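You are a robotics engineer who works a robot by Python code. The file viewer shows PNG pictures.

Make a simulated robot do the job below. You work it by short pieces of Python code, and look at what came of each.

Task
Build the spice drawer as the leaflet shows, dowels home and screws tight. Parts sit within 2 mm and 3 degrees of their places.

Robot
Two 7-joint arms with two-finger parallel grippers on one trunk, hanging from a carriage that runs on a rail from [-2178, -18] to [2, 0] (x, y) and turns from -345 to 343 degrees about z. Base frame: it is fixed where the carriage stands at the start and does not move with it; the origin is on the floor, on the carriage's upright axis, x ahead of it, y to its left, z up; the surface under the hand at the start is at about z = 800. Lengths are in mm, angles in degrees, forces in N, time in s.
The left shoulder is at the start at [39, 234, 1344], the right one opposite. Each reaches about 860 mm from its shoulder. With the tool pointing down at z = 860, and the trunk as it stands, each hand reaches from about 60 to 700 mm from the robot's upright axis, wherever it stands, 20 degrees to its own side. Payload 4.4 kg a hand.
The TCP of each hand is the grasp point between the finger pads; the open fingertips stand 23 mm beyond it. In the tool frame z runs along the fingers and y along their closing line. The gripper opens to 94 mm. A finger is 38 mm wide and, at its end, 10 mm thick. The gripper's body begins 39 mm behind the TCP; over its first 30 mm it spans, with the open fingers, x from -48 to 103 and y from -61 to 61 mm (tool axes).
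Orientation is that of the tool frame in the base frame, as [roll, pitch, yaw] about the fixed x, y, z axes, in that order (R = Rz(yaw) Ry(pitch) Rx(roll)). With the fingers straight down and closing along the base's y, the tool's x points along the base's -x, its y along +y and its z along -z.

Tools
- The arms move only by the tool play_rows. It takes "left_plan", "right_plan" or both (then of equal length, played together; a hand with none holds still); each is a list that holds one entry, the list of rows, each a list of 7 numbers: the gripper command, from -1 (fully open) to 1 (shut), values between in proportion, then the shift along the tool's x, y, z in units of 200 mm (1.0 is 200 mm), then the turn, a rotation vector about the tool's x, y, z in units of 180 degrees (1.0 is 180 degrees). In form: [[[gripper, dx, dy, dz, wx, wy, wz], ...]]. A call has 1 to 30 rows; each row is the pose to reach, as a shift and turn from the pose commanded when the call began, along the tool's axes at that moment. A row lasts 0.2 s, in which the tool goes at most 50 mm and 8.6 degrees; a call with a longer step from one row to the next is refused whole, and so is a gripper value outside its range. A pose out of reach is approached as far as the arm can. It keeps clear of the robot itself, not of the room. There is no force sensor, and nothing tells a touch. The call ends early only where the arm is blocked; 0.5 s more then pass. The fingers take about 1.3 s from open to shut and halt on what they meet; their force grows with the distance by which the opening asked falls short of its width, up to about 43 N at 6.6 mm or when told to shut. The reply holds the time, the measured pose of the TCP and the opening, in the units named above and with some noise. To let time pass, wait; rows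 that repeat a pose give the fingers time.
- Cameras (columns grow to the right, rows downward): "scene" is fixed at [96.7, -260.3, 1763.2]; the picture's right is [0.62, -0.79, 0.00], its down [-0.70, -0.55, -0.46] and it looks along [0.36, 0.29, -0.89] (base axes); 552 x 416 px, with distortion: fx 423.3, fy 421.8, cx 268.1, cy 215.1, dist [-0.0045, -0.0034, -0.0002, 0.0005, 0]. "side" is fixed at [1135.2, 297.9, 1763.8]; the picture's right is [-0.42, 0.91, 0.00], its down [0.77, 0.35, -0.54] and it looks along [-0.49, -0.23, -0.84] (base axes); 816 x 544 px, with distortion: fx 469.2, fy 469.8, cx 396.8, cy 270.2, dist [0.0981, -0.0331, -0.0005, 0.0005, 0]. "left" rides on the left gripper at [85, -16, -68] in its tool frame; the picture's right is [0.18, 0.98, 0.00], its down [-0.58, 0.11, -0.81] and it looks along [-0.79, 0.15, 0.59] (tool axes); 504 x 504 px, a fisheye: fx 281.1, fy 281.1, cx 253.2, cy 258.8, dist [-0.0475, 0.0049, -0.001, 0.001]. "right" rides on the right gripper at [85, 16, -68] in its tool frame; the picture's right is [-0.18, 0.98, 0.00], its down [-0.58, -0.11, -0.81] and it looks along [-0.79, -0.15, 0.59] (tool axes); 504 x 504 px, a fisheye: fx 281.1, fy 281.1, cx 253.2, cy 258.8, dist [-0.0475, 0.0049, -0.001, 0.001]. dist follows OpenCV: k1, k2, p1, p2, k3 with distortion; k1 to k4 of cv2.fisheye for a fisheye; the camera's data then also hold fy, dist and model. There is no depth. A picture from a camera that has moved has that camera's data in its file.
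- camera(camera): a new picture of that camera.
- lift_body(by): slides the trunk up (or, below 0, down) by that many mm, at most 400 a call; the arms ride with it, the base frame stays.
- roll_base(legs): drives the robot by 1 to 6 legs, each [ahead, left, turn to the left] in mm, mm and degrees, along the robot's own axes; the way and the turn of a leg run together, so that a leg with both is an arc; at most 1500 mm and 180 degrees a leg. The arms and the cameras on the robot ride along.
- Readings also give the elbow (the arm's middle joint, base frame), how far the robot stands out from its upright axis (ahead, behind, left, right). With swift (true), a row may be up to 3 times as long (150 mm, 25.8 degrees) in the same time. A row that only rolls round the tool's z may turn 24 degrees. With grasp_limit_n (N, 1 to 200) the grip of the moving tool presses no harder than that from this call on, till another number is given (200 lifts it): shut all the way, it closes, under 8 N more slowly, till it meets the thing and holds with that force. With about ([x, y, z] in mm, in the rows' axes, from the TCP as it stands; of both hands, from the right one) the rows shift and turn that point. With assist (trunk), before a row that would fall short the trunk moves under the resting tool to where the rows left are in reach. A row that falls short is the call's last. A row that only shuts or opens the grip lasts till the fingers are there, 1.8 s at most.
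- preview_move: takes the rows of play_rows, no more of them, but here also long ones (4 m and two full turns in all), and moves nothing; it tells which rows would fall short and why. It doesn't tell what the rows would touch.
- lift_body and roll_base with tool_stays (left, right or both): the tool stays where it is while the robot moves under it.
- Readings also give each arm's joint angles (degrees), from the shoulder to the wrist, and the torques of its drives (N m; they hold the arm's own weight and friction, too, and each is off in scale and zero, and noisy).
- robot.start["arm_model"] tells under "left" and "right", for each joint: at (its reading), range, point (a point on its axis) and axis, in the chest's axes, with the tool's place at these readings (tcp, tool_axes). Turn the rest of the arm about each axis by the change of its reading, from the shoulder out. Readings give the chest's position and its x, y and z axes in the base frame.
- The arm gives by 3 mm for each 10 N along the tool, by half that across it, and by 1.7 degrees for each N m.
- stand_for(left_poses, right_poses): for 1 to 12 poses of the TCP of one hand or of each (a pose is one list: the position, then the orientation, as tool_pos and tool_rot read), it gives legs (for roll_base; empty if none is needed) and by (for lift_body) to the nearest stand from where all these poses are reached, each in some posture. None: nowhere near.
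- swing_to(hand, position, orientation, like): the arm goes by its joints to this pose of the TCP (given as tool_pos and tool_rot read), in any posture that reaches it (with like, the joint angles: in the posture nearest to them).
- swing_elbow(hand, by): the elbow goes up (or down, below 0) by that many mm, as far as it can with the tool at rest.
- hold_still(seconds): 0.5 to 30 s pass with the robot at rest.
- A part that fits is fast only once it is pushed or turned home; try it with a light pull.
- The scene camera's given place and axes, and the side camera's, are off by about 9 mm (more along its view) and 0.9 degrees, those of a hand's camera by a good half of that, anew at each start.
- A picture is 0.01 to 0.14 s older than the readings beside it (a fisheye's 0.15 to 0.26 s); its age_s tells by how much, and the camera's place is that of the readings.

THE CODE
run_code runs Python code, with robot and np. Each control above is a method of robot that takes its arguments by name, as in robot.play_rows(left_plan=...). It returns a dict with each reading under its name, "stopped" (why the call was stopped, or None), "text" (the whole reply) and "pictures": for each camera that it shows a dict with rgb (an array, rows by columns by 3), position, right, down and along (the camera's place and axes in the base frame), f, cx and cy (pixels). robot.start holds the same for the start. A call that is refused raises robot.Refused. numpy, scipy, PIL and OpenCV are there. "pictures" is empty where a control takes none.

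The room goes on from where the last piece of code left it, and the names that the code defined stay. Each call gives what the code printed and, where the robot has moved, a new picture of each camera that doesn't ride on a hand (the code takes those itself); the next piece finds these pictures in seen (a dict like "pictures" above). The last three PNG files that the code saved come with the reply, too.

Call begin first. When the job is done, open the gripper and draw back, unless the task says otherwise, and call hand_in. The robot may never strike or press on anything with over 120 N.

Request:
begin()

```text
The code runs in /workdir/runs/start0.
time: 0.0
left_tool_pos: [427.4, 137.4, 1099.5]
left_tool_rot: [179.9, 0.1, -180.0]
left_opening: 94.0
left_joint angles: [48.3, 31.7, -53.2, 119.4, 63.1, -115.1, 70.1]
left_joint torques: [18.27, 2.46, 5.63, 3.62, -0.04, -0.08, -0.1]
left_elbow: [298.0, 410.7, 1136.7]
right_tool_pos: [577.0, -228.6, 1100.0]
right_tool_rot: [-179.9, 0.0, 179.9]
right_opening: 93.9
right_joint angles: [50.0, 26.8, -37.2, 88.8, 50.0, -115.1, 35.8]
right_joint torques: [21.22, 2.03, 3.69, 2.26, 0.75, -0.47, -0.04]
right_elbow: [317.5, -387.4, 1143.4]
trunk travel left (down, up): [-481.0, 289.0]
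robot x, y, heading: [-0.7, -4.3, 0.1]
stands out: [634.0, 94.0, 489.0, 470.0]
chest position: [-1.6, 0.3, 1343.8]
chest axes: [[1.0, 0.0, 0.0], [0.0, 1.0, 0.0], [0.0, 0.0, 1.0]]
at 0 s; pictures: scene, side
```

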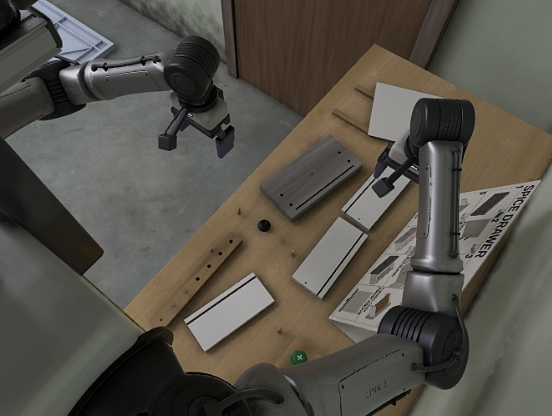

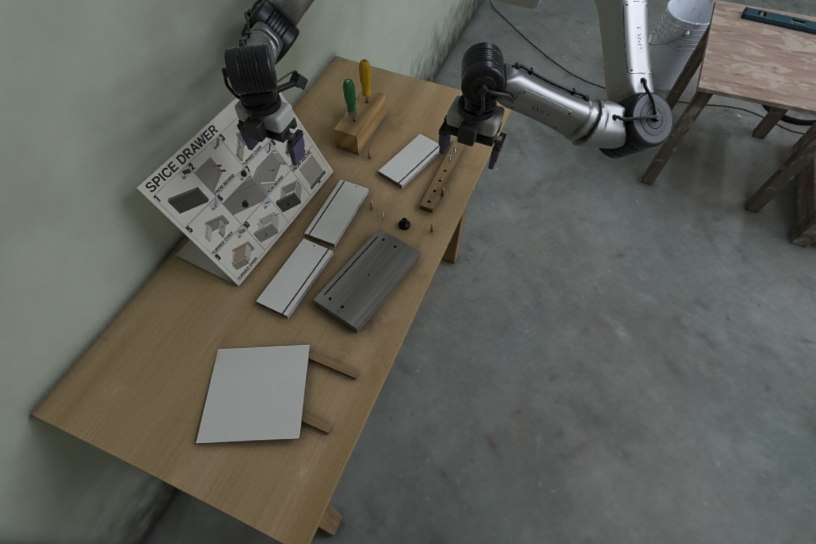

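```python
import pprint, time
from PIL import Image
print(robot.start.keys())
for k,v in robot.start.items():
    if k not in ('pictures',):
        print(k, v)
for k,v in robot.start['pictures'].items():
    print(k,{a:b for a,b in v.items() if a!='rgb'})
def save(rgb,name,scale=2,crop=None):
    im=Image.fromarray(np.asarray(rgb).astype(np.uint8))
    if crop: im=im.crop(crop)
    im=im.resize((int(im.width*scale),int(im.height*scale)),Image.LANCZOS)
    im.save(name)
r=robot.camera(camera='right'); print({a:b for a,b in r['pictures']['right'].items() if a!='rgb'})
l=robot.camera(camera='left')
save(r['pictures']['right']['rgb'],'r.png')
save(l['pictures']['left']['rgb'],'l.png')
save(robot.start['pictures']['side']['rgb'],'s.png',3,(120,40,540,460))
```

```text
dict_keys(['stopped', 'text', 'time', 'left_tool_pos', 'left_tool_rot', 'left_opening', 'left_joint angles', 'left_joint torques', 'left_elbow', 'right_tool_pos', 'right_tool_rot', 'right_opening', 'right_joint angles', 'right_joint torques', 'right_elbow', 'trunk travel left (down, up)', 'robot x, y, heading', 'stands out', 'chest position', 'chest axes', 'pictures', 'arm_model'])
stopped None
text time: 0.0
left_tool_pos: [427.4, 137.4, 1099.5]
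left_tool_rot: [179.9, 0.1, -180.0]
left_opening: 94.0
left_joint angles: [48.3, 31.7, -53.2, 119.4, 63.1, -115.1, 70.1]
left_joint torques: [18.27, 2.46, 5.63, 3.62, -0.04, -0.08, -0.1]
left_elbow: [298.0, 410.7, 1136.7]
right_tool_pos: [577.0, -228.6, 1100.0]
right_tool_rot: [-179.9, 0.0, 179.9]
right_opening: 93.9
right_joint angles: [50.0, 26.8, -37.2, 88.8, 50.0, -115.1, 35.8]
right_joint torques: [21.22, 2.03, 3.69, 2.26, 0.75, -0.47, -0.04]
right_elbow: [317.5, -387.4, 1143.4]
trunk travel left (down, up): [-481.0, 289.0]
robot x, y, heading: [-0.7, -4.3, 0.1]
stands out: [634.0, 94.0, 489.0, 470.0]
chest position: [-1.6, 0.3, 1343.8]
chest axes: [[1.0, 0.0, 0.0], [0.0, 1.0, 0.0], [0.0, 0.0, 1.0]]
time 0.0
left_tool_pos [427.4, 137.4, 1099.5]
left_tool_rot [179.9, 0.1, -180.0]
left_opening 94.0
left_joint angles [48.3, 31.7, -53.2, 119.4, 63.1, -115.1, 70.1]
left_joint torques [18.27, 2.46, 5.63, 3.62, -0.04, -0.08, -0.1]
left_elbow [298.0, 410.7, 1136.7]
right_tool_pos [577.0, -228.6, 1100.0]
right_tool_rot [-179.9, 0.0, 179.9]
right_opening 93.9
right_joint angles [50.0, 26.8, -37.2, 88.8, 50.0, -115.1, 35.8]
right_joint torques [21.22, 2.03, 3.69, 2.26, 0.75, -0.47, -0.04]
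right_elbow [317.5, -387.4, 1143.4]
trunk travel left (down, up) [-481.0, 289.0]
robot x, y, heading [-0.7, -4.3, 0.1]
stands out [634.0, 94.0, 489.0, 470.0]
chest position [-1.6, 0.3, 1343.8]
chest axes [[1.0, 0.0, 0.0], [0.0, 1.0, 0.0], [0.0, 0.0, 1.0]]
arm_model {'left': {'at': [48.3, 31.71, -53.18, 119.44, 63.05, -115.1, 70.09], 'range': [[-66.0, 170.0], [-23.0, 147.0], [-147.0, 147.0], [2.0, 144.0], [-164.0, 164.0], [-115.0, 115.0], [-172.0, 172.0]], 'point': [[40.0, 161.4, 0.0], [40.0, 234.4, 0.0], [111.4, 293.4, -63.6], [300.2, 409.9, -206.7], [360.6, 325.1, -175.3], [428.9, 136.6, -81.5], [428.9, 136.6, -136.5]], 'axis': [[0.0, -1.0, 0.0], [0.6653, 0.0, 0.7466], [-0.6352, -0.5256, 0.566], [-0.2973, -0.5099, -0.8072], [-0.3087, 0.8514, -0.4241], [-0.9401, -0.3408, 0.0001], [0.0002, -0.0001, 1.0]], 'slides': [False, False, False, False, False, False, False], 'tcp': [428.9, 136.6, -243.5], 'tool_axes': [[-1.0, -0.0002, 0.0002], [-0.0002, 1.0, 0.0001], [-0.0002, 0.0001, -1.0]]}, 'right': {'at': [50.05, 26.83, -37.19, 88.79, 49.98, -115.06, 35.76], 'range': [[-66.0, 170.0], [-23.0, 147.0], [-147.0, 147.0], [2.0, 144.0], [-164.0, 164.0], [-115.0, 115.0], [-172.0, 172.0]], 'point': [[40.0, -161.4, 0.0], [40.0, -234.3, 0.0], [116.9, -285.1, -64.4], [318.7, -386.5, -201.0], [416.2, -345.8, -175.1], [578.9, -228.6, -81.3], [578.9, -228.6, -136.3]], 'axis': [[0.0, -1.0, 0.0], [-0.6421, 0.0, -0.7666], [0.684, -0.4514, -0.573], [0.1124, -0.7109, 0.6943], [0.735, 0.5297, 0.4234], [0.5844, -0.8115, 0.0007], [0.0003, -0.0007, -1.0]], 'slides': [False, False, False, False, False, False, False], 'tcp': [578.9, -228.7, -243.3], 'tool_axes': [[-1.0, 0.0, -0.0003], [0.0, 1.0, -0.0007], [0.0003, -0.0007, -1.0]]}}
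scene {'position': array([  96.7, -260.3, 1763.2]), 'right': array([ 0.6192, -0.7852,  0.    ]), 'down': array([-0.6968, -0.5495, -0.4611]), 'along': array([ 0.362 ,  0.2855, -0.8874]), 'f': 423.3, 'cx': 268.1, 'cy': 215.1, 'fy': 421.8, 'dist': array([-0.0045, -0.0034, -0.0002,  0.0005,  0.    ]), 'model': 'radial', 'age_s': 0.105}
right {'position': array([ 492.3, -212.7, 1169. ]), 'right': array([ 1.840e-01,  9.829e-01, -9.000e-04]), 'down': array([ 0.5814, -0.1082,  0.8064]), 'along': array([ 0.7925, -0.1489, -0.5914]), 'f': 281.1, 'cx': 253.2, 'cy': 258.8, 'fy': 281.1, 'dist': array([-0.0475,  0.0049, -0.001 ,  0.001 ]), 'model': 'fisheye', 'age_s': 0.231}
left {'position': array([ 341.6,  121.1, 1169.7]), 'right': array([-1.836e-01,  9.830e-01, -3.000e-04]), 'down': array([0.5817, 0.1089, 0.806 ]), 'along': array([ 0.7924,  0.1478, -0.5918]), 'f': 281.1, 'cx': 253.2, 'cy': 258.8, 'fy': 281.1, 'dist': array([-0.0475,  0.0049, -0.001 ,  0.001 ]), 'model': 'fisheye', 'age_s': 0.22}
side {'position': array([1135.2,  297.9, 1763.8]), 'right': array([-0.4204,  0.9073,  0.    ]), 'down': array([ 0.7653,  0.3546, -0.5372]), 'along': array([-0.4874, -0.2258, -0.8435]), 'f': 469.2, 'cx': 396.8, 'cy': 270.2, 'fy': 469.8, 'dist': array([ 0.0981, -0.0331, -0.0005,  0.0005,  0.    ]), 'model': 'radial', 'age_s': 0.062}
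{'position': array([ 492.3, -212.7, 1169. ]), 'right': array([ 1.840e-01,  9.829e-01, -9.000e-04]), 'down': array([ 0.5814, -0.1082,  0.8064]), 'along': array([ 0.7925, -0.1489, -0.5914]), 'f': 281.1, 'cx': 253.2, 'cy': 258.8, 'fy': 281.1, 'dist': array([-0.0475,  0.0049, -0.001 ,  0.001 ]), 'model': 'fisheye', 'age_s': 0.231}
at 0 s; pictures: r.png, l.png, s.png
```

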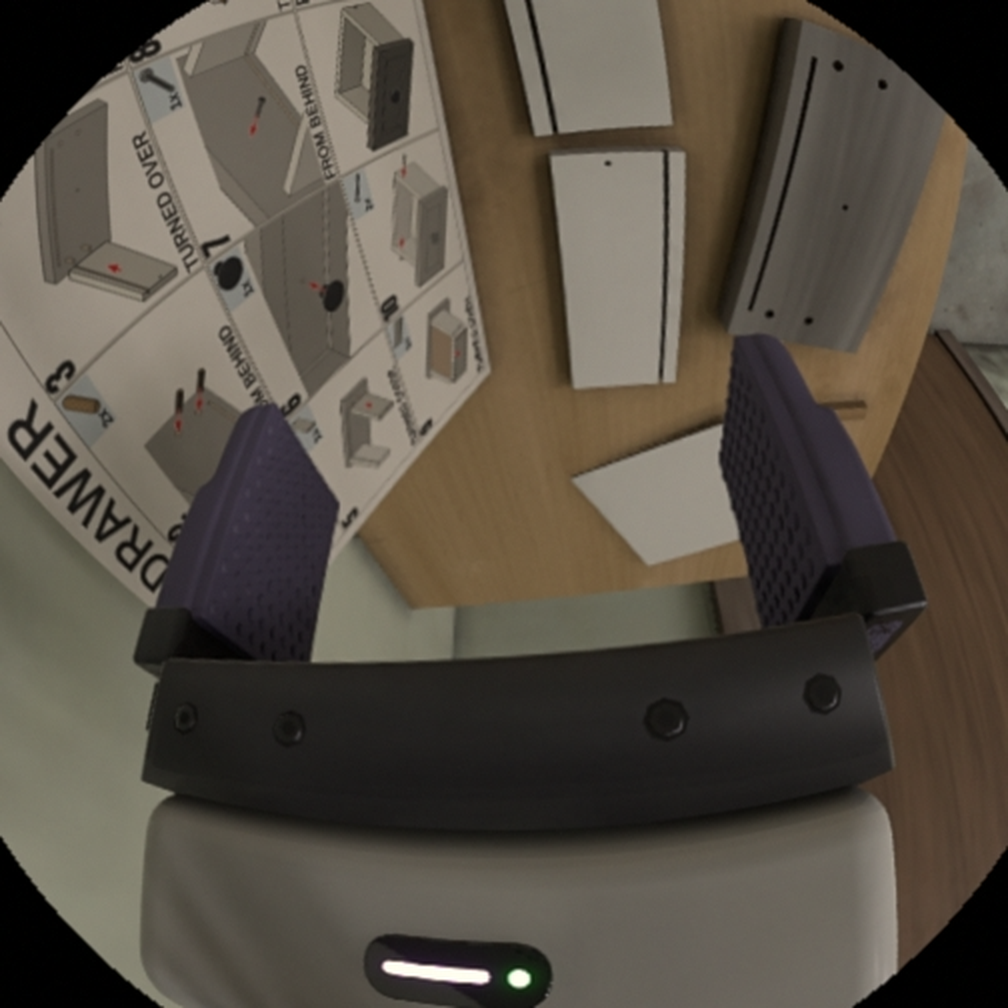

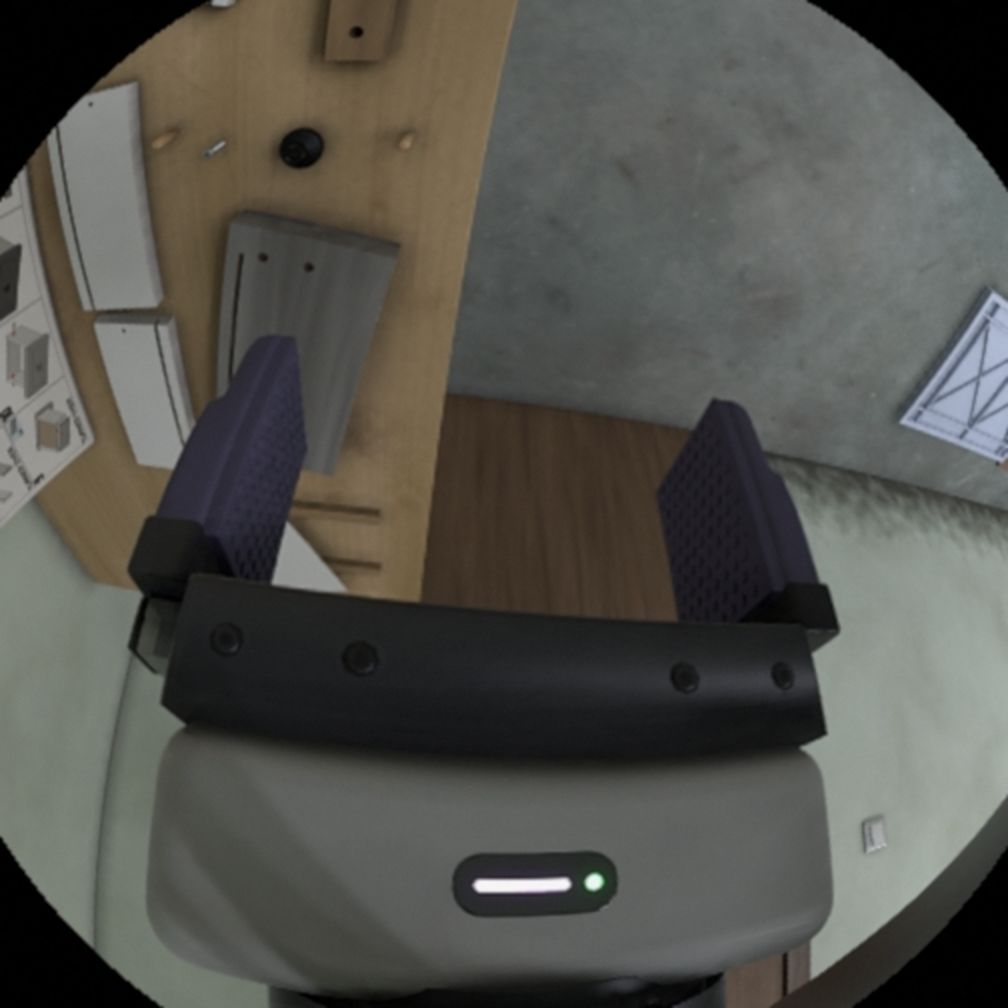

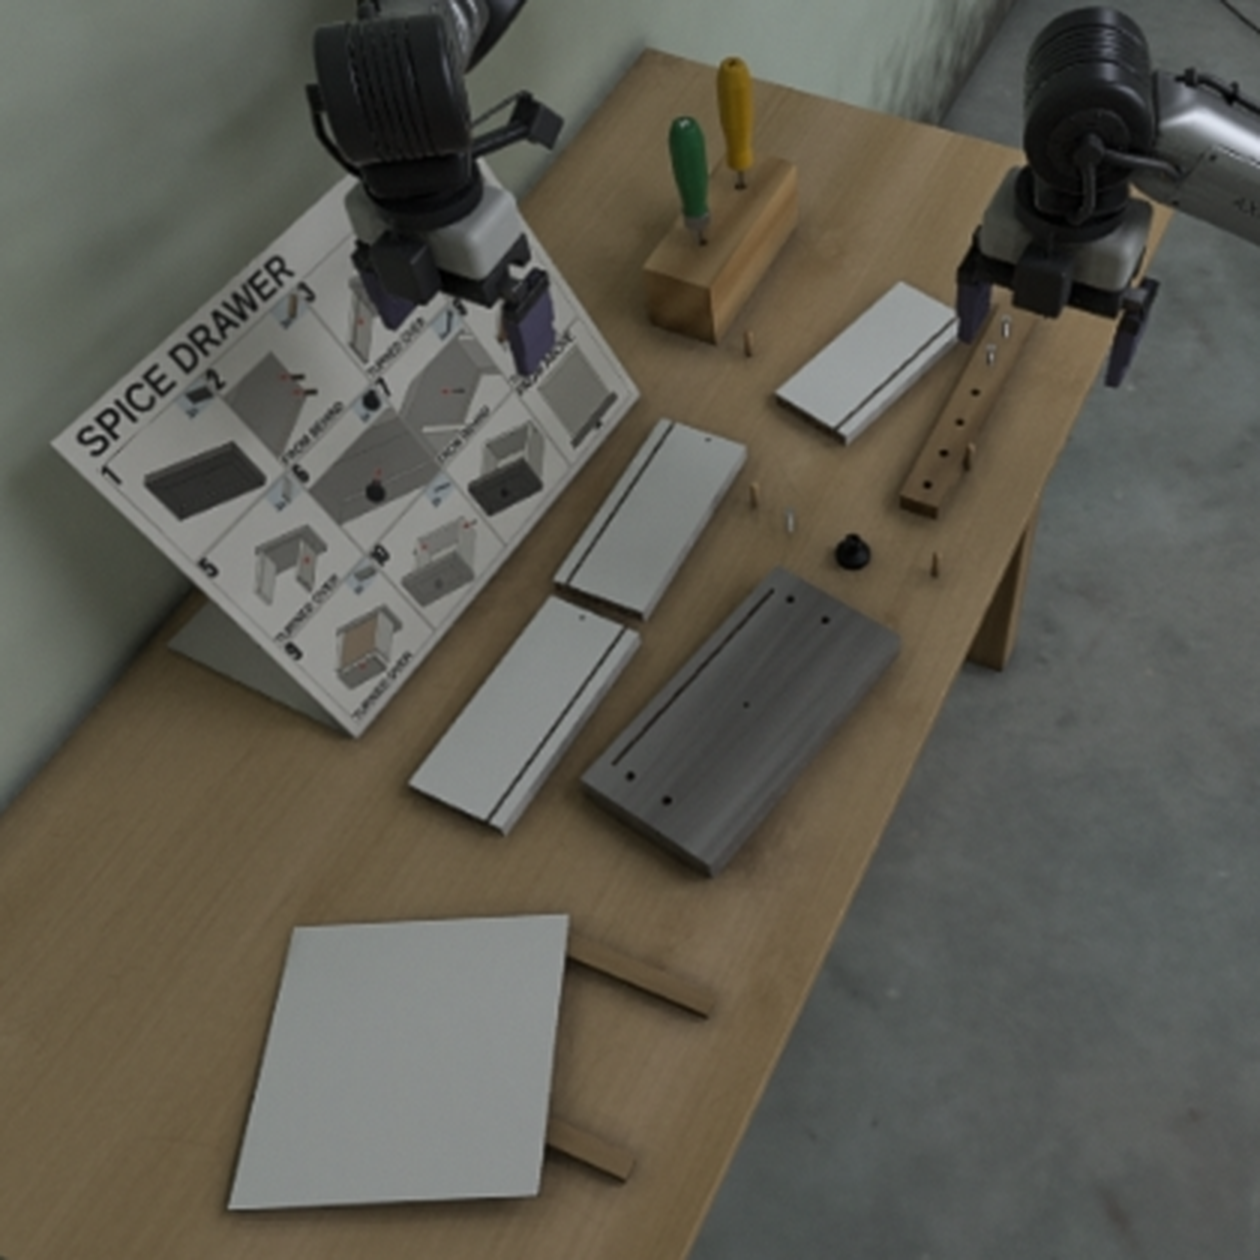

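```python
lib = r'''
import numpy as np, cv2, time
from PIL import Image, ImageDraw
from scipy.spatial.transform import Rotation as Rot, Slerp
from scipy.optimize import least_squares
np.set_printoptions(precision=2, suppress=True, linewidth=160)
A=lambda *a: np.array(a if len(a)>1 else a[0],float)
def unit(v): v=np.asarray(v,float); return v/np.linalg.norm(v)
def rpy2R(r): return Rot.from_euler('xyz',r,degrees=True).as_matrix()
def R2rpy(R): return Rot.from_matrix(R).as_euler('xyz',degrees=True)
def rv(axis,deg): return Rot.from_rotvec(unit(axis)*np.radians(deg)).as_matrix()
def Rz(d): return rv([0,0,1],d)
def Ry(d): return rv([0,1,0],d)
def Rx(d): return rv([1,0,0],d)
def rotvec(R): return np.degrees(Rot.from_matrix(R).as_rotvec())
def fromvec(v): return Rot.from_rotvec(np.radians(v)).as_matrix()
def camR(c):
    M=np.stack([c['right'],c['down'],c['along']],1)
    u,s,vt=np.linalg.svd(M); return u@vt
def proj(c,P):
    P=np.asarray(P,float); sh=P.shape[:-1]
    q=(P.reshape(-1,3)-c['position'])@camR(c)
    d=c['dist']
    if c['model']=='fisheye':
        r=np.hypot(q[:,0],q[:,1])+1e-12; th=np.arctan2(r,q[:,2]); t2=th*th
        td=th*(1+d[0]*t2+d[1]*t2**2+d[2]*t2**3+d[3]*t2**4)
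        x=q[:,0]/r*td; y=q[:,1]/r*td
    else:
        z=np.maximum(q[:,2],1e-3); a=q[:,0]/z; b=q[:,1]/z; r2=a*a+b*b
        k=1+d[0]*r2+d[1]*r2**2+d[4]*r2**3
        x=a*k+2*d[2]*a*b+d[3]*(r2+2*a*a); y=b*k+d[2]*(r2+2*b*b)+2*d[3]*a*b
    return np.stack([c['f']*x+c['cx'],c['fy']*y+c['cy']],1).reshape(sh+(2,))
def ray(c,uv):
    uv=np.asarray(uv,float); sh=uv.shape[:-1]; uv=uv.reshape(-1,2)
    x=(uv[:,0]-c['cx'])/c['f']; y=(uv[:,1]-c['cy'])/c['fy']; d=c['dist']
    if c['model']=='fisheye':
        td=np.hypot(x,y)+1e-12; th=td.copy()
        for i in range(20):
            t2=th*th; th=td/(1+d[0]*t2+d[1]*t2**2+d[2]*t2**3+d[3]*t2**4)
        q=np.stack([x/td*np.sin(th),y/td*np.sin(th),np.cos(th)],1)
    else:
        a,b=x.copy(),y.copy()
        for i in range(20):
            r2=a*a+b*b; k=1+d[0]*r2+d[1]*r2**2+d[4]*r2**3
            a,b=(x-2*d[2]*a*b-d[3]*(r2+2*a*a))/k,(y-d[2]*(r2+2*b*b)-2*d[3]*a*b)/k
        q=np.stack([a,b,np.ones_like(a)],1); q/=np.linalg.norm(q,axis=1)[:,None]
    return (q@camR(c).T).reshape(sh+(3,))
def onplane(c,uv,p0,n):
    d=ray(c,uv); t=((np.asarray(p0,float)-c['position'])@np.asarray(n,float))/(d@np.asarray(n,float))
    return c['position']+d*np.asarray(t)[...,None]
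def onz(c,uv,z): return onplane(c,uv,[0,0,z],[0,0,1])
def tri(obs):
    M=np.zeros((3,3)); b=np.zeros(3)
    for c,uv in obs:
        d=ray(c,uv); Q=np.eye(3)-np.outer(d,d); M+=Q; b+=Q@c['position']
    P=np.linalg.solve(M,b)
    return P,[float(np.round(np.linalg.norm(proj(c,P)-uv),2)) for c,uv in obs]
def sample(c,P,interp=cv2.INTER_CUBIC):
    uv=proj(c,P).astype(np.float32)
    return cv2.remap(np.ascontiguousarray(c['rgb']),uv[...,0],uv[...,1],interp)
def planeview(c,o,ex,ey,w,h,s):
    u,v=np.meshgrid(np.arange(int(w*s))/s,np.arange(int(h*s))/s)
    return sample(c,np.asarray(o,float)+u[...,None]*np.asarray(ex,float)+v[...,None]*np.asarray(ey,float))
def bright(im,g=1.0,lo=None):
    im=im.astype(np.float32)
    if g=='auto':
        a,b=np.percentile(im,0.5),np.percentile(im,99.7); return np.clip((im-a)/(b-a+1e-6)*255,0,255).astype(np.uint8)
    return np.clip(im*g,0,255).astype(np.uint8)
def topview(c,z,x0,x1,y0,y1,s,grid=50,g=1.3):
    # x to the right, y up
    im=bright(planeview(c,[x0,y1,z],[1,0,0],[0,-1,0],x1-x0,y1-y0,s),g).copy()
    if grid:
        for x in np.arange(np.ceil(x0/grid)*grid,x1,grid):
            u=int(round((x-x0)*s)); cv2.putText(im,str(int(x)),(u+2,12),0,0.4,(255,255,0),1)
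            for y in np.arange(np.ceil(y0/grid)*grid,y1,grid):
                v=int(round((y1-y)*s)); cv2.drawMarker(im,(u,v),(0,255,255),cv2.MARKER_CROSS,5,1)
        for y in np.arange(np.ceil(y0/grid)*grid,y1,grid):
            v=int(round((y1-y)*s)); cv2.putText(im,str(int(y)),(2,v-2),0,0.4,(255,255,0),1)
    return im
def put(im,name): Image.fromarray(im).save(name)
def crop(c,box,s,g=1.3,grid=10):
    x0,y0,x1,y1=box
    u,v=np.meshgrid(x0+np.arange(int((x1-x0)*s))/s,y0+np.arange(int((y1-y0)*s))/s)
    im=bright(cv2.remap(np.ascontiguousarray(c['rgb']),u.astype(np.float32),v.astype(np.float32),cv2.INTER_CUBIC),g).copy()
    if grid:
        for x in np.arange(np.ceil(x0/grid)*grid,x1,grid):
            a=int(round((x-x0)*s)); cv2.line(im,(a,0),(a,6),(255,255,0),1); cv2.putText(im,str(int(x)),(a-10,18),0,0.35,(255,255,0),1)
        for y in np.arange(np.ceil(y0/grid)*grid,y1,grid):
            a=int(round((y-y0)*s)); cv2.line(im,(0,a),(6,a),(255,255,0),1); cv2.putText(im,str(int(y)),(8,a+4),0,0.35,(255,255,0),1)
    return im
'''
open('lib1.py','w').write(lib); exec(lib)
S0=robot.start['pictures']
put(topview(S0['side'],800,-150,1100,-600,250,1.0,100,1.5),'a.png')
put(topview(S0['scene'],800,-150,1100,-600,250,1.0,100,1.5),'b.png')
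c=S0['side']
for nm,uv in dict(bl=(120+355/3,40+738/3),br=(120+638/3,40+397/3)).items(): print(nm,onz(c,uv,800))
print(tri([(c,(120+52/3,40+443/3)),(S0['scene'],(542,180))]))
print(tri([(c,(120+355/3,40+738/3)),(S0['right'],(245,186))]))
```

```text
bl [ 775.68 -280.98  800.  ]
br [ 360.31 -258.27  800.  ]
(array([ 772.79, -410.13, 1069.8 ]), [3.54, 3.46])
(array([ 777.58, -279.35,  804.66]), [0.48, 0.64])
at 0 s; pictures: a.png, b.png
```

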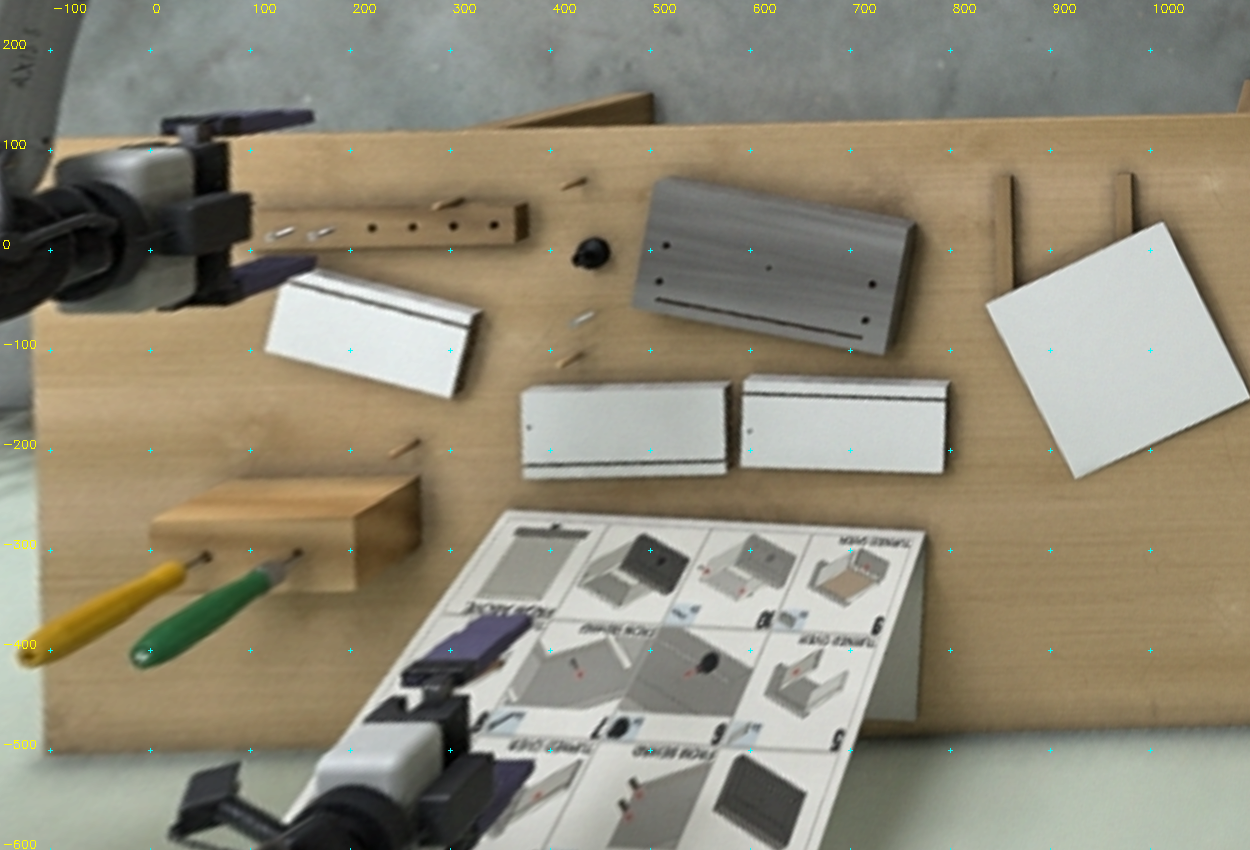

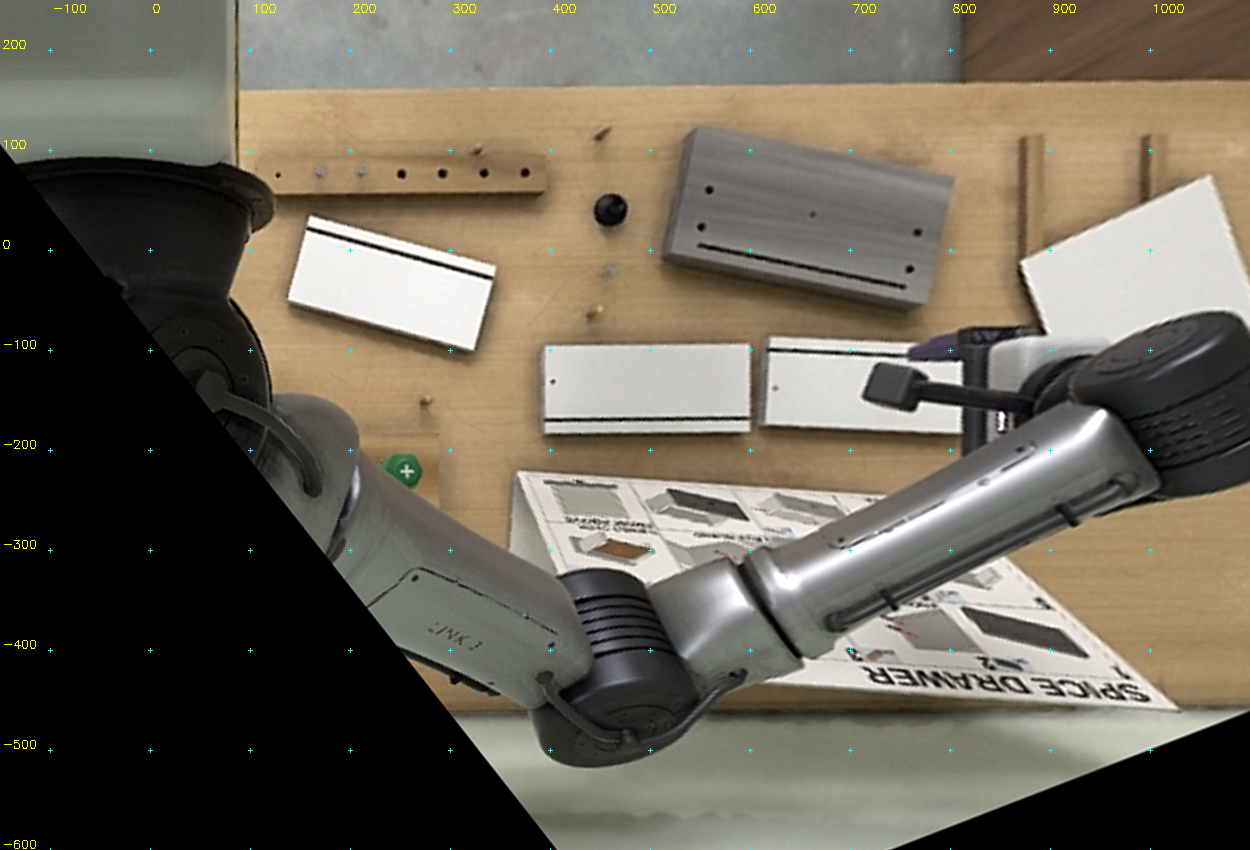

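```python
lib2 = r'''
H=('left','right')
def upd(r):
    global last
    last=r; return r
def meas(h,r=None):
    r=r or last
    return A(r[h+'_tool_pos']), rpy2R(r[h+'_tool_rot'])
def down(xdir_deg):
    # fingers down, the tool's x (camera side) pointing to this heading
    a=np.radians(xdir_deg); x=A(np.cos(a),np.sin(a),0); z=A(0,0,-1)
    return np.stack([x,np.cross(z,x),z],1)
def frame(z,x):
    z=unit(z); x=unit(A(x)-z*np.dot(x,z)); return np.stack([x,np.cross(z,x),z],1)
def g_of(w): return float(np.clip(1-2*w/94.0,-1,1))
def mkrows(h,way,step=30,astep=6,g=None,ease=True):
    p0,R0=cmd[h]; p,R=p0,R0; out=[]
    for (p1,R1) in way:
        p1=p if p1 is None else A(p1); R1=R if R1 is None else R1
        w=rotvec(R.T@R1)
        n=max(1,int(np.ceil(np.linalg.norm(p1-p)/step-1e-9)),int(np.ceil(np.linalg.norm(w)/astep-1e-9)))
        for i in range(1,n+1):
            s=i/n; out.append((p+(p1-p)*s,R@fromvec(w*s)))
        p,R=p1,R1
    return out
def torows(h,poses,g):
    p0,R0=cmd[h]
    return [[float(g)]+[float(a) for a in R0.T@(p-p0)/200]+[float(a) for a in rotvec(R0.T@R)/180] for p,R in poses]
def status(h):
    p,R=meas(h); pc,Rc=cmd[h]
    print(h,'p',p,'err',p-pc,'roterr',rotvec(R@Rc.T),'open',last[h+'_opening'],'q',last[h+'_joint angles'],'elb',last[h+'_elbow'])
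class Stop(Exception): pass
def play(h,poses,g=None,quiet=False,ok=False,**kw):
    if g is not None: grip[h]=g
    while poses:
        # a chunk must turn less than 170 degrees
        n=0
        while n<min(30,len(poses)) and (n==0 or np.linalg.norm(rotvec(cmd[h][1].T@poses[n][1]))<165): n+=1
        ch,poses=poses[:n],poses[n:]
        r=upd(robot.play_rows(**{h+'_plan':[torows(h,ch,grip[h])]},**kw))
        cmd[h]=ch[-1]
        first=[l for l in r['text'].split('\n') if not l.startswith(('left_','right_','time:','trunk travel','robot x','stands out','chest '))]
        if first: print('MSG',first)
        if r['stopped']:
            print('STOPPED',r['stopped']); status(h); cmd[h]=meas(h)
            if not ok: raise Stop(r['stopped'])
            return r
    if not quiet: status(h)
    return r
def move(h,p=None,R=None,step=30,astep=6,g=None,**kw):
    return play(h,mkrows(h,[(p,R)],step,astep),g,**kw)
def path(h,way,step=30,astep=6,g=None,**kw):
    return play(h,mkrows(h,way,step,astep),g,**kw)
def rel(h,d,**kw): return move(h,cmd[h][0]+A(d),**kw)
def setgrip(h,w=None,g=None,n=1,**kw):
    if g is None: g=g_of(w)
    return play(h,[cmd[h]]*n,g,**kw)
def preview(h,way):
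    poses=[]; p,R=cmd[h]
    for p1,R1 in way:
        p=p if p1 is None else A(p1); R=R if R1 is None else R1; poses.append((p,R))
    r=robot.preview_move(**{h+'_plan':[torows(h,poses,grip[h])]})
    return r['text']
def shot(h,tag=None):
    r=robot.camera(camera=h); c=dict(r['pictures'][h]); c['cam']=h; c['tag']=tag
    c['read']={k:v for k,v in r.items() if k not in('pictures','text')}
    if h in H:
        c['cmd']=cmd[h]
        if h+'_tool_pos' in r: upd(r)
        c['tool']=meas(h)
    c['id']=len(shots); shots.append(c); return c
'''
open('lib2.py','w').write(lib2); exec(lib2)
last=robot.start; shots=[]
cmd={h:meas(h) for h in H}; grip={'left':-1,'right':-1}
for i in range(5):
    c=shot('right'); print(c['read'].get('right_tool_pos'),c['read'].get('right_tool_rot'),c['position'],c['read'].get('right_joint angles'),c['read'].get('right_joint torques'))
print(c['read'].keys())
print(preview('right',[((577,-190,1060),down(90))]))
```

```text
None None [ 492.3 -212.7 1169. ] None None
None None [ 492.3 -212.7 1169. ] None None
None None [ 492.3 -212.7 1169. ] None None
None None [ 492.3 -212.7 1169. ] None None
None None [ 492.3 -212.7 1169. ] None None
dict_keys(['stopped', 'taken'])
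every row is in reach
at 0 s; pictures: scene, side
```

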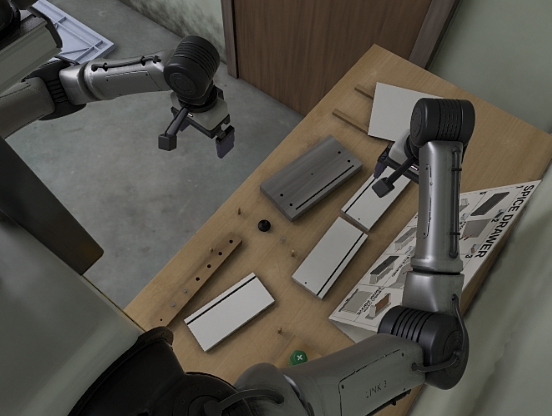

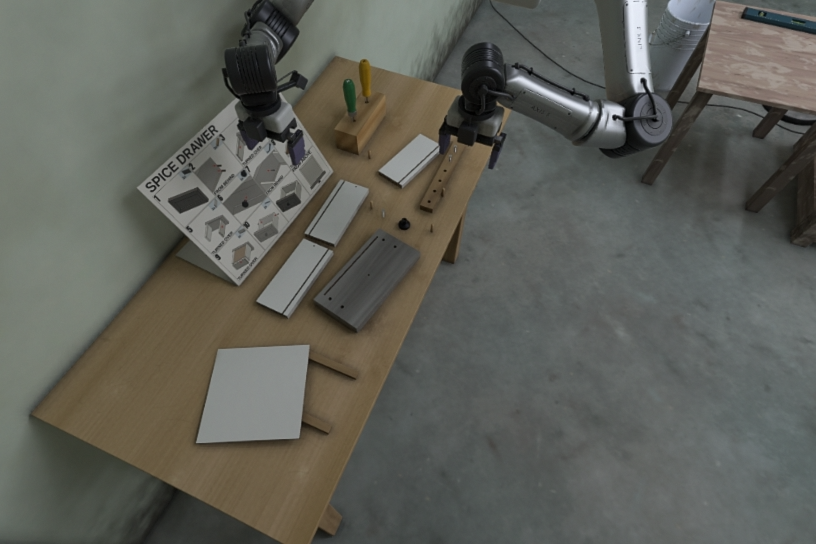

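```python
r=upd(robot.lift_body(by=150)); print(r['text'])
cmd={h:meas(h) for h in H}
r=move('right',(577,-230,1180),down(90)); print(r['pictures'].keys())
r=move('right',(577,-250,1110),down(90))
c=shot('right'); save(c['rgb'],'r.png',2)
```

```text
time: 2.4
left_tool_pos: [427.8, 137.3, 1249.1]
left_tool_rot: [179.9, 0.1, -180.0]
left_opening: 94.0
left_joint angles: [48.1, 31.6, -53.0, 119.4, 62.9, -115.2, 70.0]
left_joint torques: [18.53, 1.81, 5.74, 3.89, 0.05, -0.08, -0.08]
left_elbow: [299.2, 410.3, 1285.4]
right_tool_pos: [576.6, -228.6, 1248.4]
right_tool_rot: [-179.9, 0.0, 179.9]
right_opening: 93.9
right_joint angles: [50.0, 26.9, -37.3, 88.7, 50.0, -114.9, 35.7]
right_joint torques: [21.45, 2.24, 4.11, 2.21, 0.81, -0.55, -0.06]
right_elbow: [316.0, -388.9, 1291.4]
trunk travel left (down, up): [-631.0, 139.0]
robot x, y, heading: [-0.7, -4.3, 0.1]
stands out: [634.0, 94.0, 489.0, 470.0]
chest position: [-1.4, -1.0, 1493.7]
chest axes: [[1.0, 0.0, 0.0], [0.0, 1.0, 0.0], [0.0, 0.0, 1.0]]
MSG ["right joints allow a turn about the tool's z of: [60.0, -310.0]"]
right p [ 576.  -230.2 1181.5] err [-1.  -0.2  1.5] roterr [0.1 0.2 0. ] open 93.9 q [48.7, 29.9, -46.4, 84.9, 52.5, -103.3, 126.6] elb [306.6, -402.8, 1288.7]
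dict_keys([])
MSG ["right joints allow a turn about the tool's z of: [100.0, -300.0]"]
right p [ 578.8 -249.9 1111.9] err [1.8 0.1 1.9] roterr [-0.   0.1  0.2] open 93.9 q [44.4, 29.7, -47.3, 78.2, 49.3, -94.9, 121.4] elb [288.2, -400.3, 1266.0]
at 7 s; pictures: scene, side, r.png
```

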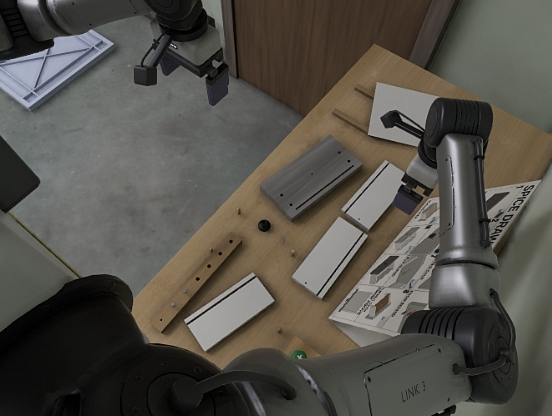

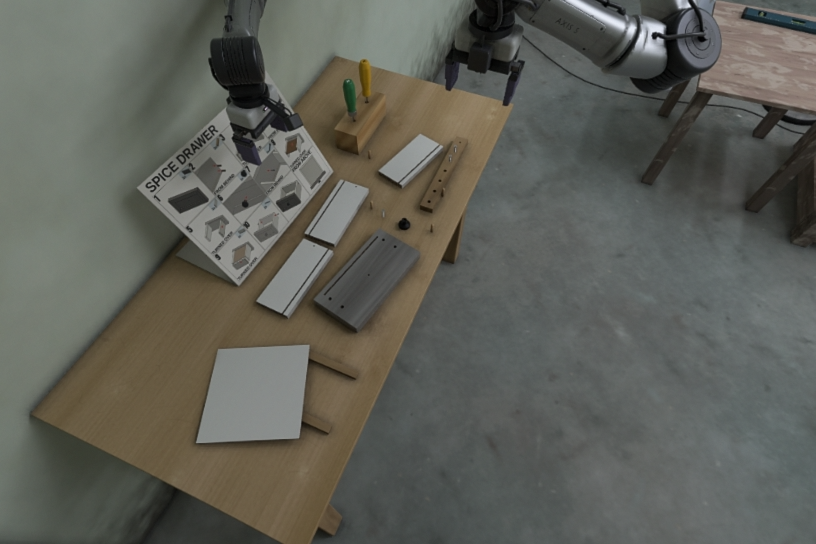

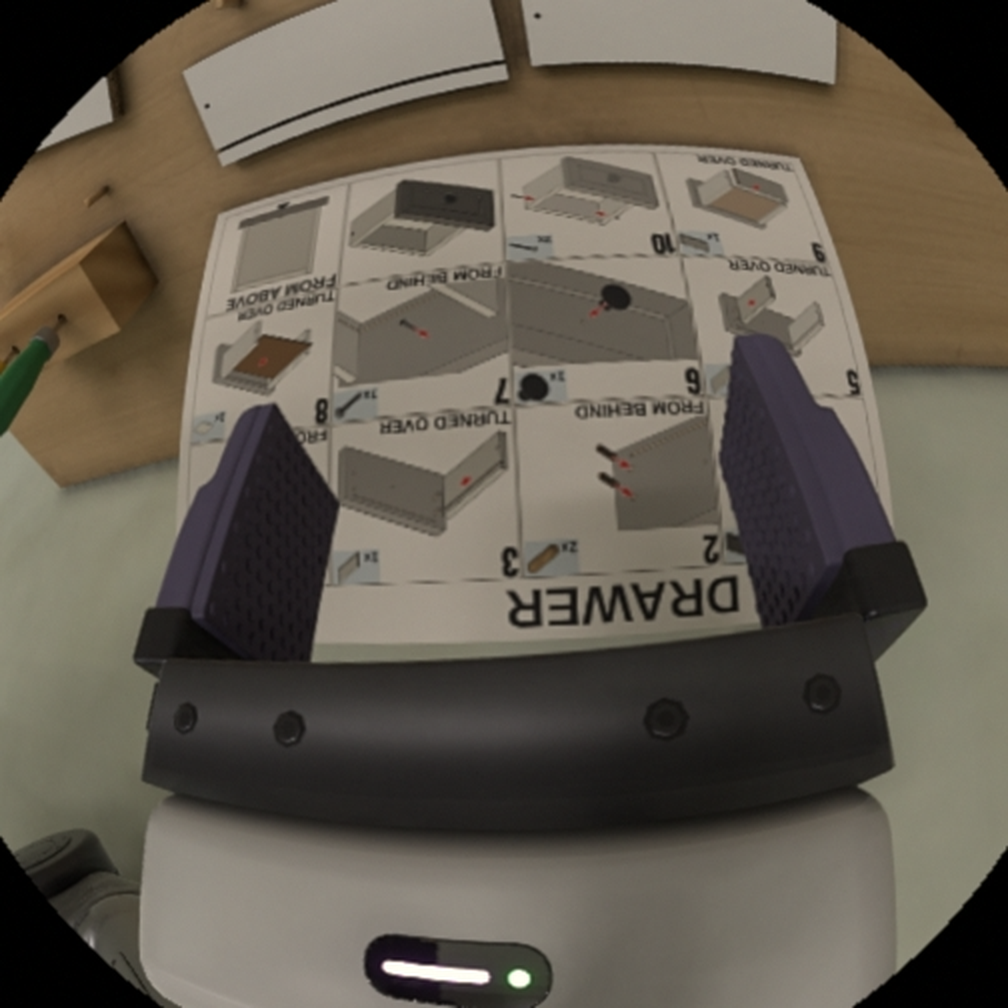

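```python
c0=shots[0]; c1=shots[-1]
pts=[tri([(c0,a),(c1,b)]) for a,b in [((245,186),(400,79)),((30.5,190),(255,281)),((166,147),(308,148.5)),((57,134),(232.5,240.5)),((128,64),(211,166.5))]]
for p in pts: print(p)
P=np.array([p[0] for p in pts]); m=P.mean(0); n=np.linalg.svd(P-m)[2][2]; n*=np.sign(n[2]); print(n,(P-m)@n)
BL=onplane(c1,(400,79),m,n); BR=onplane(c1,(109,107),m,n); print(BL,BR)
lex=unit(BR-BL); lup=np.cross(n,lex); lup*=np.sign(lup[2]); ln=n; print(lex,lup)
im=planeview(c1,BL+lup*330-lex*10,lex,-lup,450,340,2.5); put(bright(im,1.5),'a.png')
```

```text
(array([ 789.14, -284.43,  792.67]), [1.21, 1.37])
(array([ 553.12, -398.57, 1035.1 ]), [0.57, 0.45])
(array([ 624.99, -336.97,  904.8 ]), [1.43, 1.36])
(array([ 533.16, -378.07,  996.34]), [1.0, 0.77])
(array([ 514.76, -331.8 ,  922.56]), [1.59, 1.24])
[0.08 0.87 0.49] [ 1.03  1.57 -2.9  -1.17  1.48]
[ 789.94 -286.16  793.5 ] [ 357.71 -253.37  805.89]
[-1.    0.08  0.03] [-0.01 -0.49  0.87]
at 7 s; pictures: a.png
```

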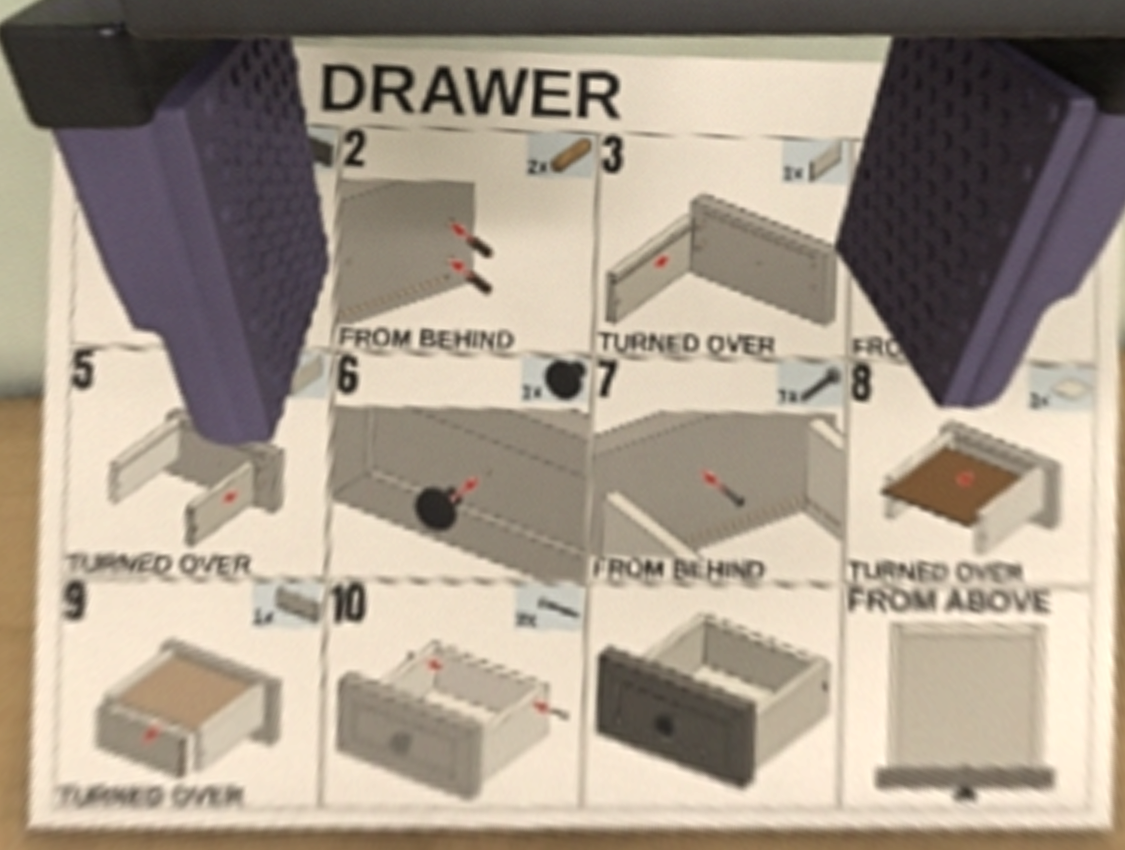

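```python
def cellc(i,j): return BL+lex*(55+105*j)+lup*(230-92*i)
cells={}
def lookcell(i,j,dx=0):
    C=cellc(i,j); R=down(85)
    d=unit(R@A(-0.66,-0.13,0.74))
    t=168/(-d@ln); campos=C-d*t
    p=campos-R@A(85,16,-68)+A(dx,0,0)
    move('right',p,R,step=25)
    c=shot('right',('cell',i,j)); cells[i,j]=c
    return c
def cellimg(i,j,s=5):
    C=cellc(i,j); return bright(planeview(cells[i,j],C+lup*55-lex*60,lex,-lup,120,110,s),1.5)
_play=play
for i,j in [(0,1),(0,0),(1,0),(1,1)]:
    lookcell(i,j)
put(np.vstack([np.hstack([cellimg(0,0),cellimg(0,1)]),np.hstack([cellimg(1,0),cellimg(1,1)])]),'a.png')
```

```text
MSG ["right joints allow a turn about the tool's z of: [70.0, -280.0]"]
right p [ 639.5 -353.2 1065.8] err [1.68 1.04 2.68] roterr [-0.1   0.01  0.2 ] open 93.9 q [50.7, 26.4, -44.9, 46.9, 48.7, -82.3, 104.0] elb [321.5, -382.3, 1289.4]
MSG ['right hand out of reach, approached as far as the arm can: row 2 (row 2: the arm is stretched; short by 5.0 mm and 0.0 degrees)', "right joints allow a turn about the tool's z of: [80.0, -260.0]"]
right p [ 676.8 -356.8 1064.1] err [-65.67   5.38   3.98] roterr [-0.  -0.   0.2] open 93.9 q [63.2, 14.7, -48.7, 13.0, 51.8, -71.8, 89.8] elb [375.8, -307.5, 1345.7]
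MSG ['right hand out of reach, approached as far as the arm can: row 1 (row 1: the arm is stretched; short by 18.0 mm and 0.0 degrees)', "right joints allow a turn about the tool's z of: [80.0, -260.0]"]
right p [ 675.3 -354.1 1059.3] err [-68.29 -36.97  79.39] roterr [-0.1   0.01  0.2 ] open 93.9 q [63.6, 13.4, -47.5, 10.3, 50.7, -70.6, 88.8] elb [381.3, -297.8, 1349.1]
MSG ["right joints allow a turn about the tool's z of: [120.0, -290.0]", 'stopped in row 5 (right hand): the arm was blocked; the commanded pose is now the measured one']
STOPPED stopped in row 5 (right hand): the arm was blocked; the commanded pose is now the measured one
right p [ 579.9 -344.4 1062.9] err [-59.04 -35.21  79.99] roterr [ 0.17 -0.42  0.3 ] open 93.9 q [41.4, 35.0, -45.2, 68.8, 50.7, -85.5, 114.3] elb [265.9, -431.2, 1269.5]
Traceback (most recent call last):
  File "code6", line 15, in <module>
    lookcell(i,j)
    ~~~~~~~~^^^^^
  File "code6", line 8, in lookcell
    move('right',p,R,step=25)
    ~~~~^^^^^^^^^^^^^^^^^^^^^
Stop: stopped in row 5 (right hand): the arm was blocked; the commanded pose is now the measured one
at 12 s; pictures: scene, side
```

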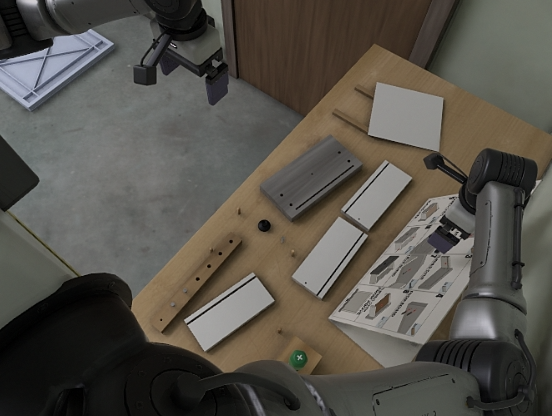

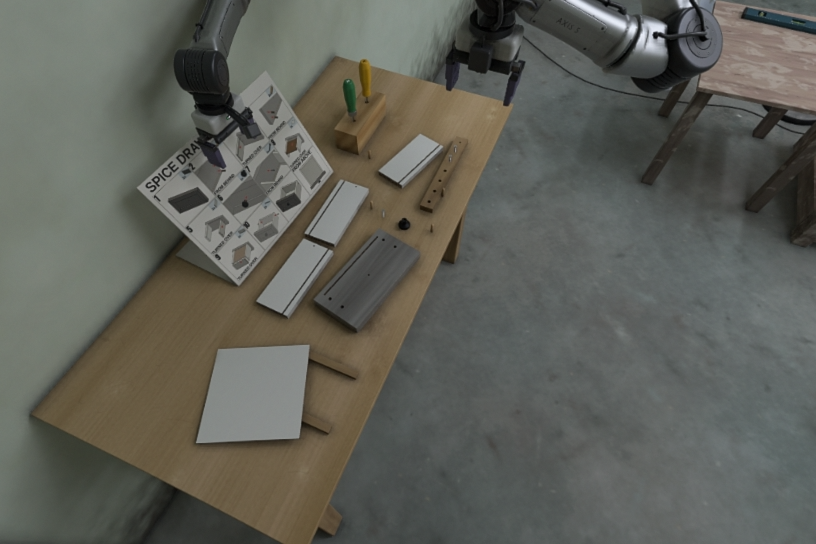

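```python
print(last['text'])
lib3 = r'''
def play(h,poses,g=None,quiet=False,ok=False,**kw):
    if g is not None: grip[h]=g
    while poses:
        n=0
        while n<min(30,len(poses)) and (n==0 or np.linalg.norm(rotvec(cmd[h][1].T@poses[n][1]))<165): n+=1
        ch,poses=poses[:n],poses[n:]
        r=upd(robot.play_rows(**{h+'_plan':[torows(h,ch,grip[h])]},**kw))
        cmd[h]=ch[-1]
        msg=[l for l in r['text'].split('\n') if not l.startswith(('left_','right_','time:','trunk travel','robot x','stands out','chest ')) and 'joints allow' not in l]
        if msg: print('MSG',msg)
        if r['stopped'] or any(('out of reach' in l or 'short' in l or 'blocked' in l) for l in msg):
            status(h); cmd[h]=meas(h)
            if not ok: raise Stop(str(msg))
            return r
    if not quiet: status(h)
    return r
AM=robot.start['arm_model']
def fk(h,q,r=None):
    r=r or last; m=AM[h]; Rc=np.eye(3); tc=np.zeros(3); pts=[]; axs=[]
    for i in range(7):
        a=Rc@unit(m['axis'][i]); p=Rc@A(m['point'][i])+tc; pts.append(p); axs.append(a)
        Rj=Rot.from_rotvec(a*np.radians(q[i]-m['at'][i])).as_matrix()
        Rc=Rj@Rc; tc=Rj@(tc-p)+p
    C=A(r['chest axes']).T; u,s,vt=np.linalg.svd(C); C=u@vt; c0=A(r['chest position'])
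    T=A(m['tool_axes']).T; u,s,vt=np.linalg.svd(T); T=u@vt
    return C@(Rc@A(m['tcp'])+tc)+c0, C@Rc@T, A(pts)@C.T+c0, A(axs)@C.T
def swivel(h,pts):
    S,E,W=pts[1],pts[3],pts[5]; n=unit(W-S); dn=unit(A(0,0,-1)+n*n[2]); out=np.cross(n,dn)*(1 if h=='left' else -1)
    return np.degrees(np.arctan2((E-S)@out,(E-S)@dn))
'''
open('lib3.py','w').write(lib3); exec(lib3)
for h in H:
    p,R,pts,ax=fk(h,last[h+'_joint angles']); print(h,p-meas(h)[0],rotvec(R@meas(h)[1].T),pts[3],swivel(h,pts))
move('right',(610,-270,1075),step=20)
print(last['stands out'],swivel('right',fk('right',last['right_joint angles'])[2]))
r=upd(robot.swing_elbow(hand='right',by=-40)); print(r['text'],swivel('right',fk('right',last['right_joint angles'])[2]))
put(np.vstack([np.hstack([cellimg(0,0),cellimg(0,1)])]),'a.png')
```

```text
time: 12.3
left_tool_pos: [426.5, 136.9, 1249.7]
left_tool_rot: [179.8, 0.1, -180.0]
left_opening: 94.0
left_joint angles: [48.1, 31.7, -53.0, 119.4, 62.9, -115.2, 69.9]
left_joint torques: [18.42, 2.65, 5.54, 3.58, 0.03, -0.12, -0.11]
left_elbow: [300.9, 408.9, 1285.9]
right_tool_pos: [579.9, -344.4, 1062.9]
right_tool_rot: [179.6, -0.2, 85.3]
right_opening: 93.9
right_joint angles: [41.4, 35.0, -45.2, 68.8, 50.7, -85.5, 114.3]
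right_joint torques: [19.36, 7.09, 3.96, 2.02, 0.86, -0.37, -0.12]
right_elbow: [265.9, -431.2, 1269.5]
right joints allow a turn about the tool's z of: [120.0, -290.0]
trunk travel left (down, up): [-631.0, 139.0]
robot x, y, heading: [-0.7, -4.3, 0.1]
stands out: [644.0, 94.0, 490.0, 511.0]
chest position: [-2.1, 0.5, 1493.5]
chest axes: [[1.0, 0.0002, 0.0002], [-0.0002, 1.0, 0.0008], [-0.0002, -0.0008, 1.0]]
stopped in row 5 (right hand): the arm was blocked; the commanded pose is now the measured one
left [ 0.44  1.09 -0.12] [-0.12  0.13  0.02] [ 297.39  410.62 1286.34] 55.36585862279536
right [-0.39  0.17  0.13] [-0.06  0.05  0.01] [ 265.81 -430.24 1268.09] 59.12569927737766
right p [ 609.6 -271.3 1074.8] err [-0.4 -1.3 -0.2] roterr [-0.18  0.22 -0.1 ] open 93.9 q [45.9, 26.0, -46.8, 64.1, 47.1, -87.9, 118.1] elb [303.5, -377.7, 1270.1]
[674.0, 94.0, 489.0, 461.0] 53.39999257739329
time: 14.6
left_tool_pos: [427.6, 137.6, 1249.8]
left_tool_rot: [179.9, 0.1, -180.0]
left_opening: 94.0
left_joint angles: [48.1, 31.7, -53.0, 119.4, 62.9, -115.2, 70.0]
left_joint torques: [18.8, 2.38, 5.73, 3.87, 0.05, -0.01, -0.09]
left_elbow: [297.4, 408.7, 1284.3]
right_tool_pos: [610.7, -269.8, 1075.5]
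right_tool_rot: [179.8, -0.4, 85.3]
right_opening: 93.9
right_joint angles: [39.8, 18.7, -28.0, 64.1, 31.5, -94.6, 109.9]
right_joint torques: [21.56, 2.75, 1.61, 3.94, 0.68, -0.4, -0.01]
right_elbow: [289.8, -341.5, 1233.2]
trunk travel left (down, up): [-631.0, 139.0]
robot x, y, heading: [-0.7, -4.3, 0.1]
stands out: [674.0, 94.0, 489.0, 416.0]
chest position: [-1.3, -0.5, 1494.9]
chest axes: [[1.0, 0.0, -0.0001], [0.0, 1.0, 0.0004], [0.0001, -0.0004, 1.0]] 34.55773649944099
at 15 s; pictures: scene, side, a.png
```

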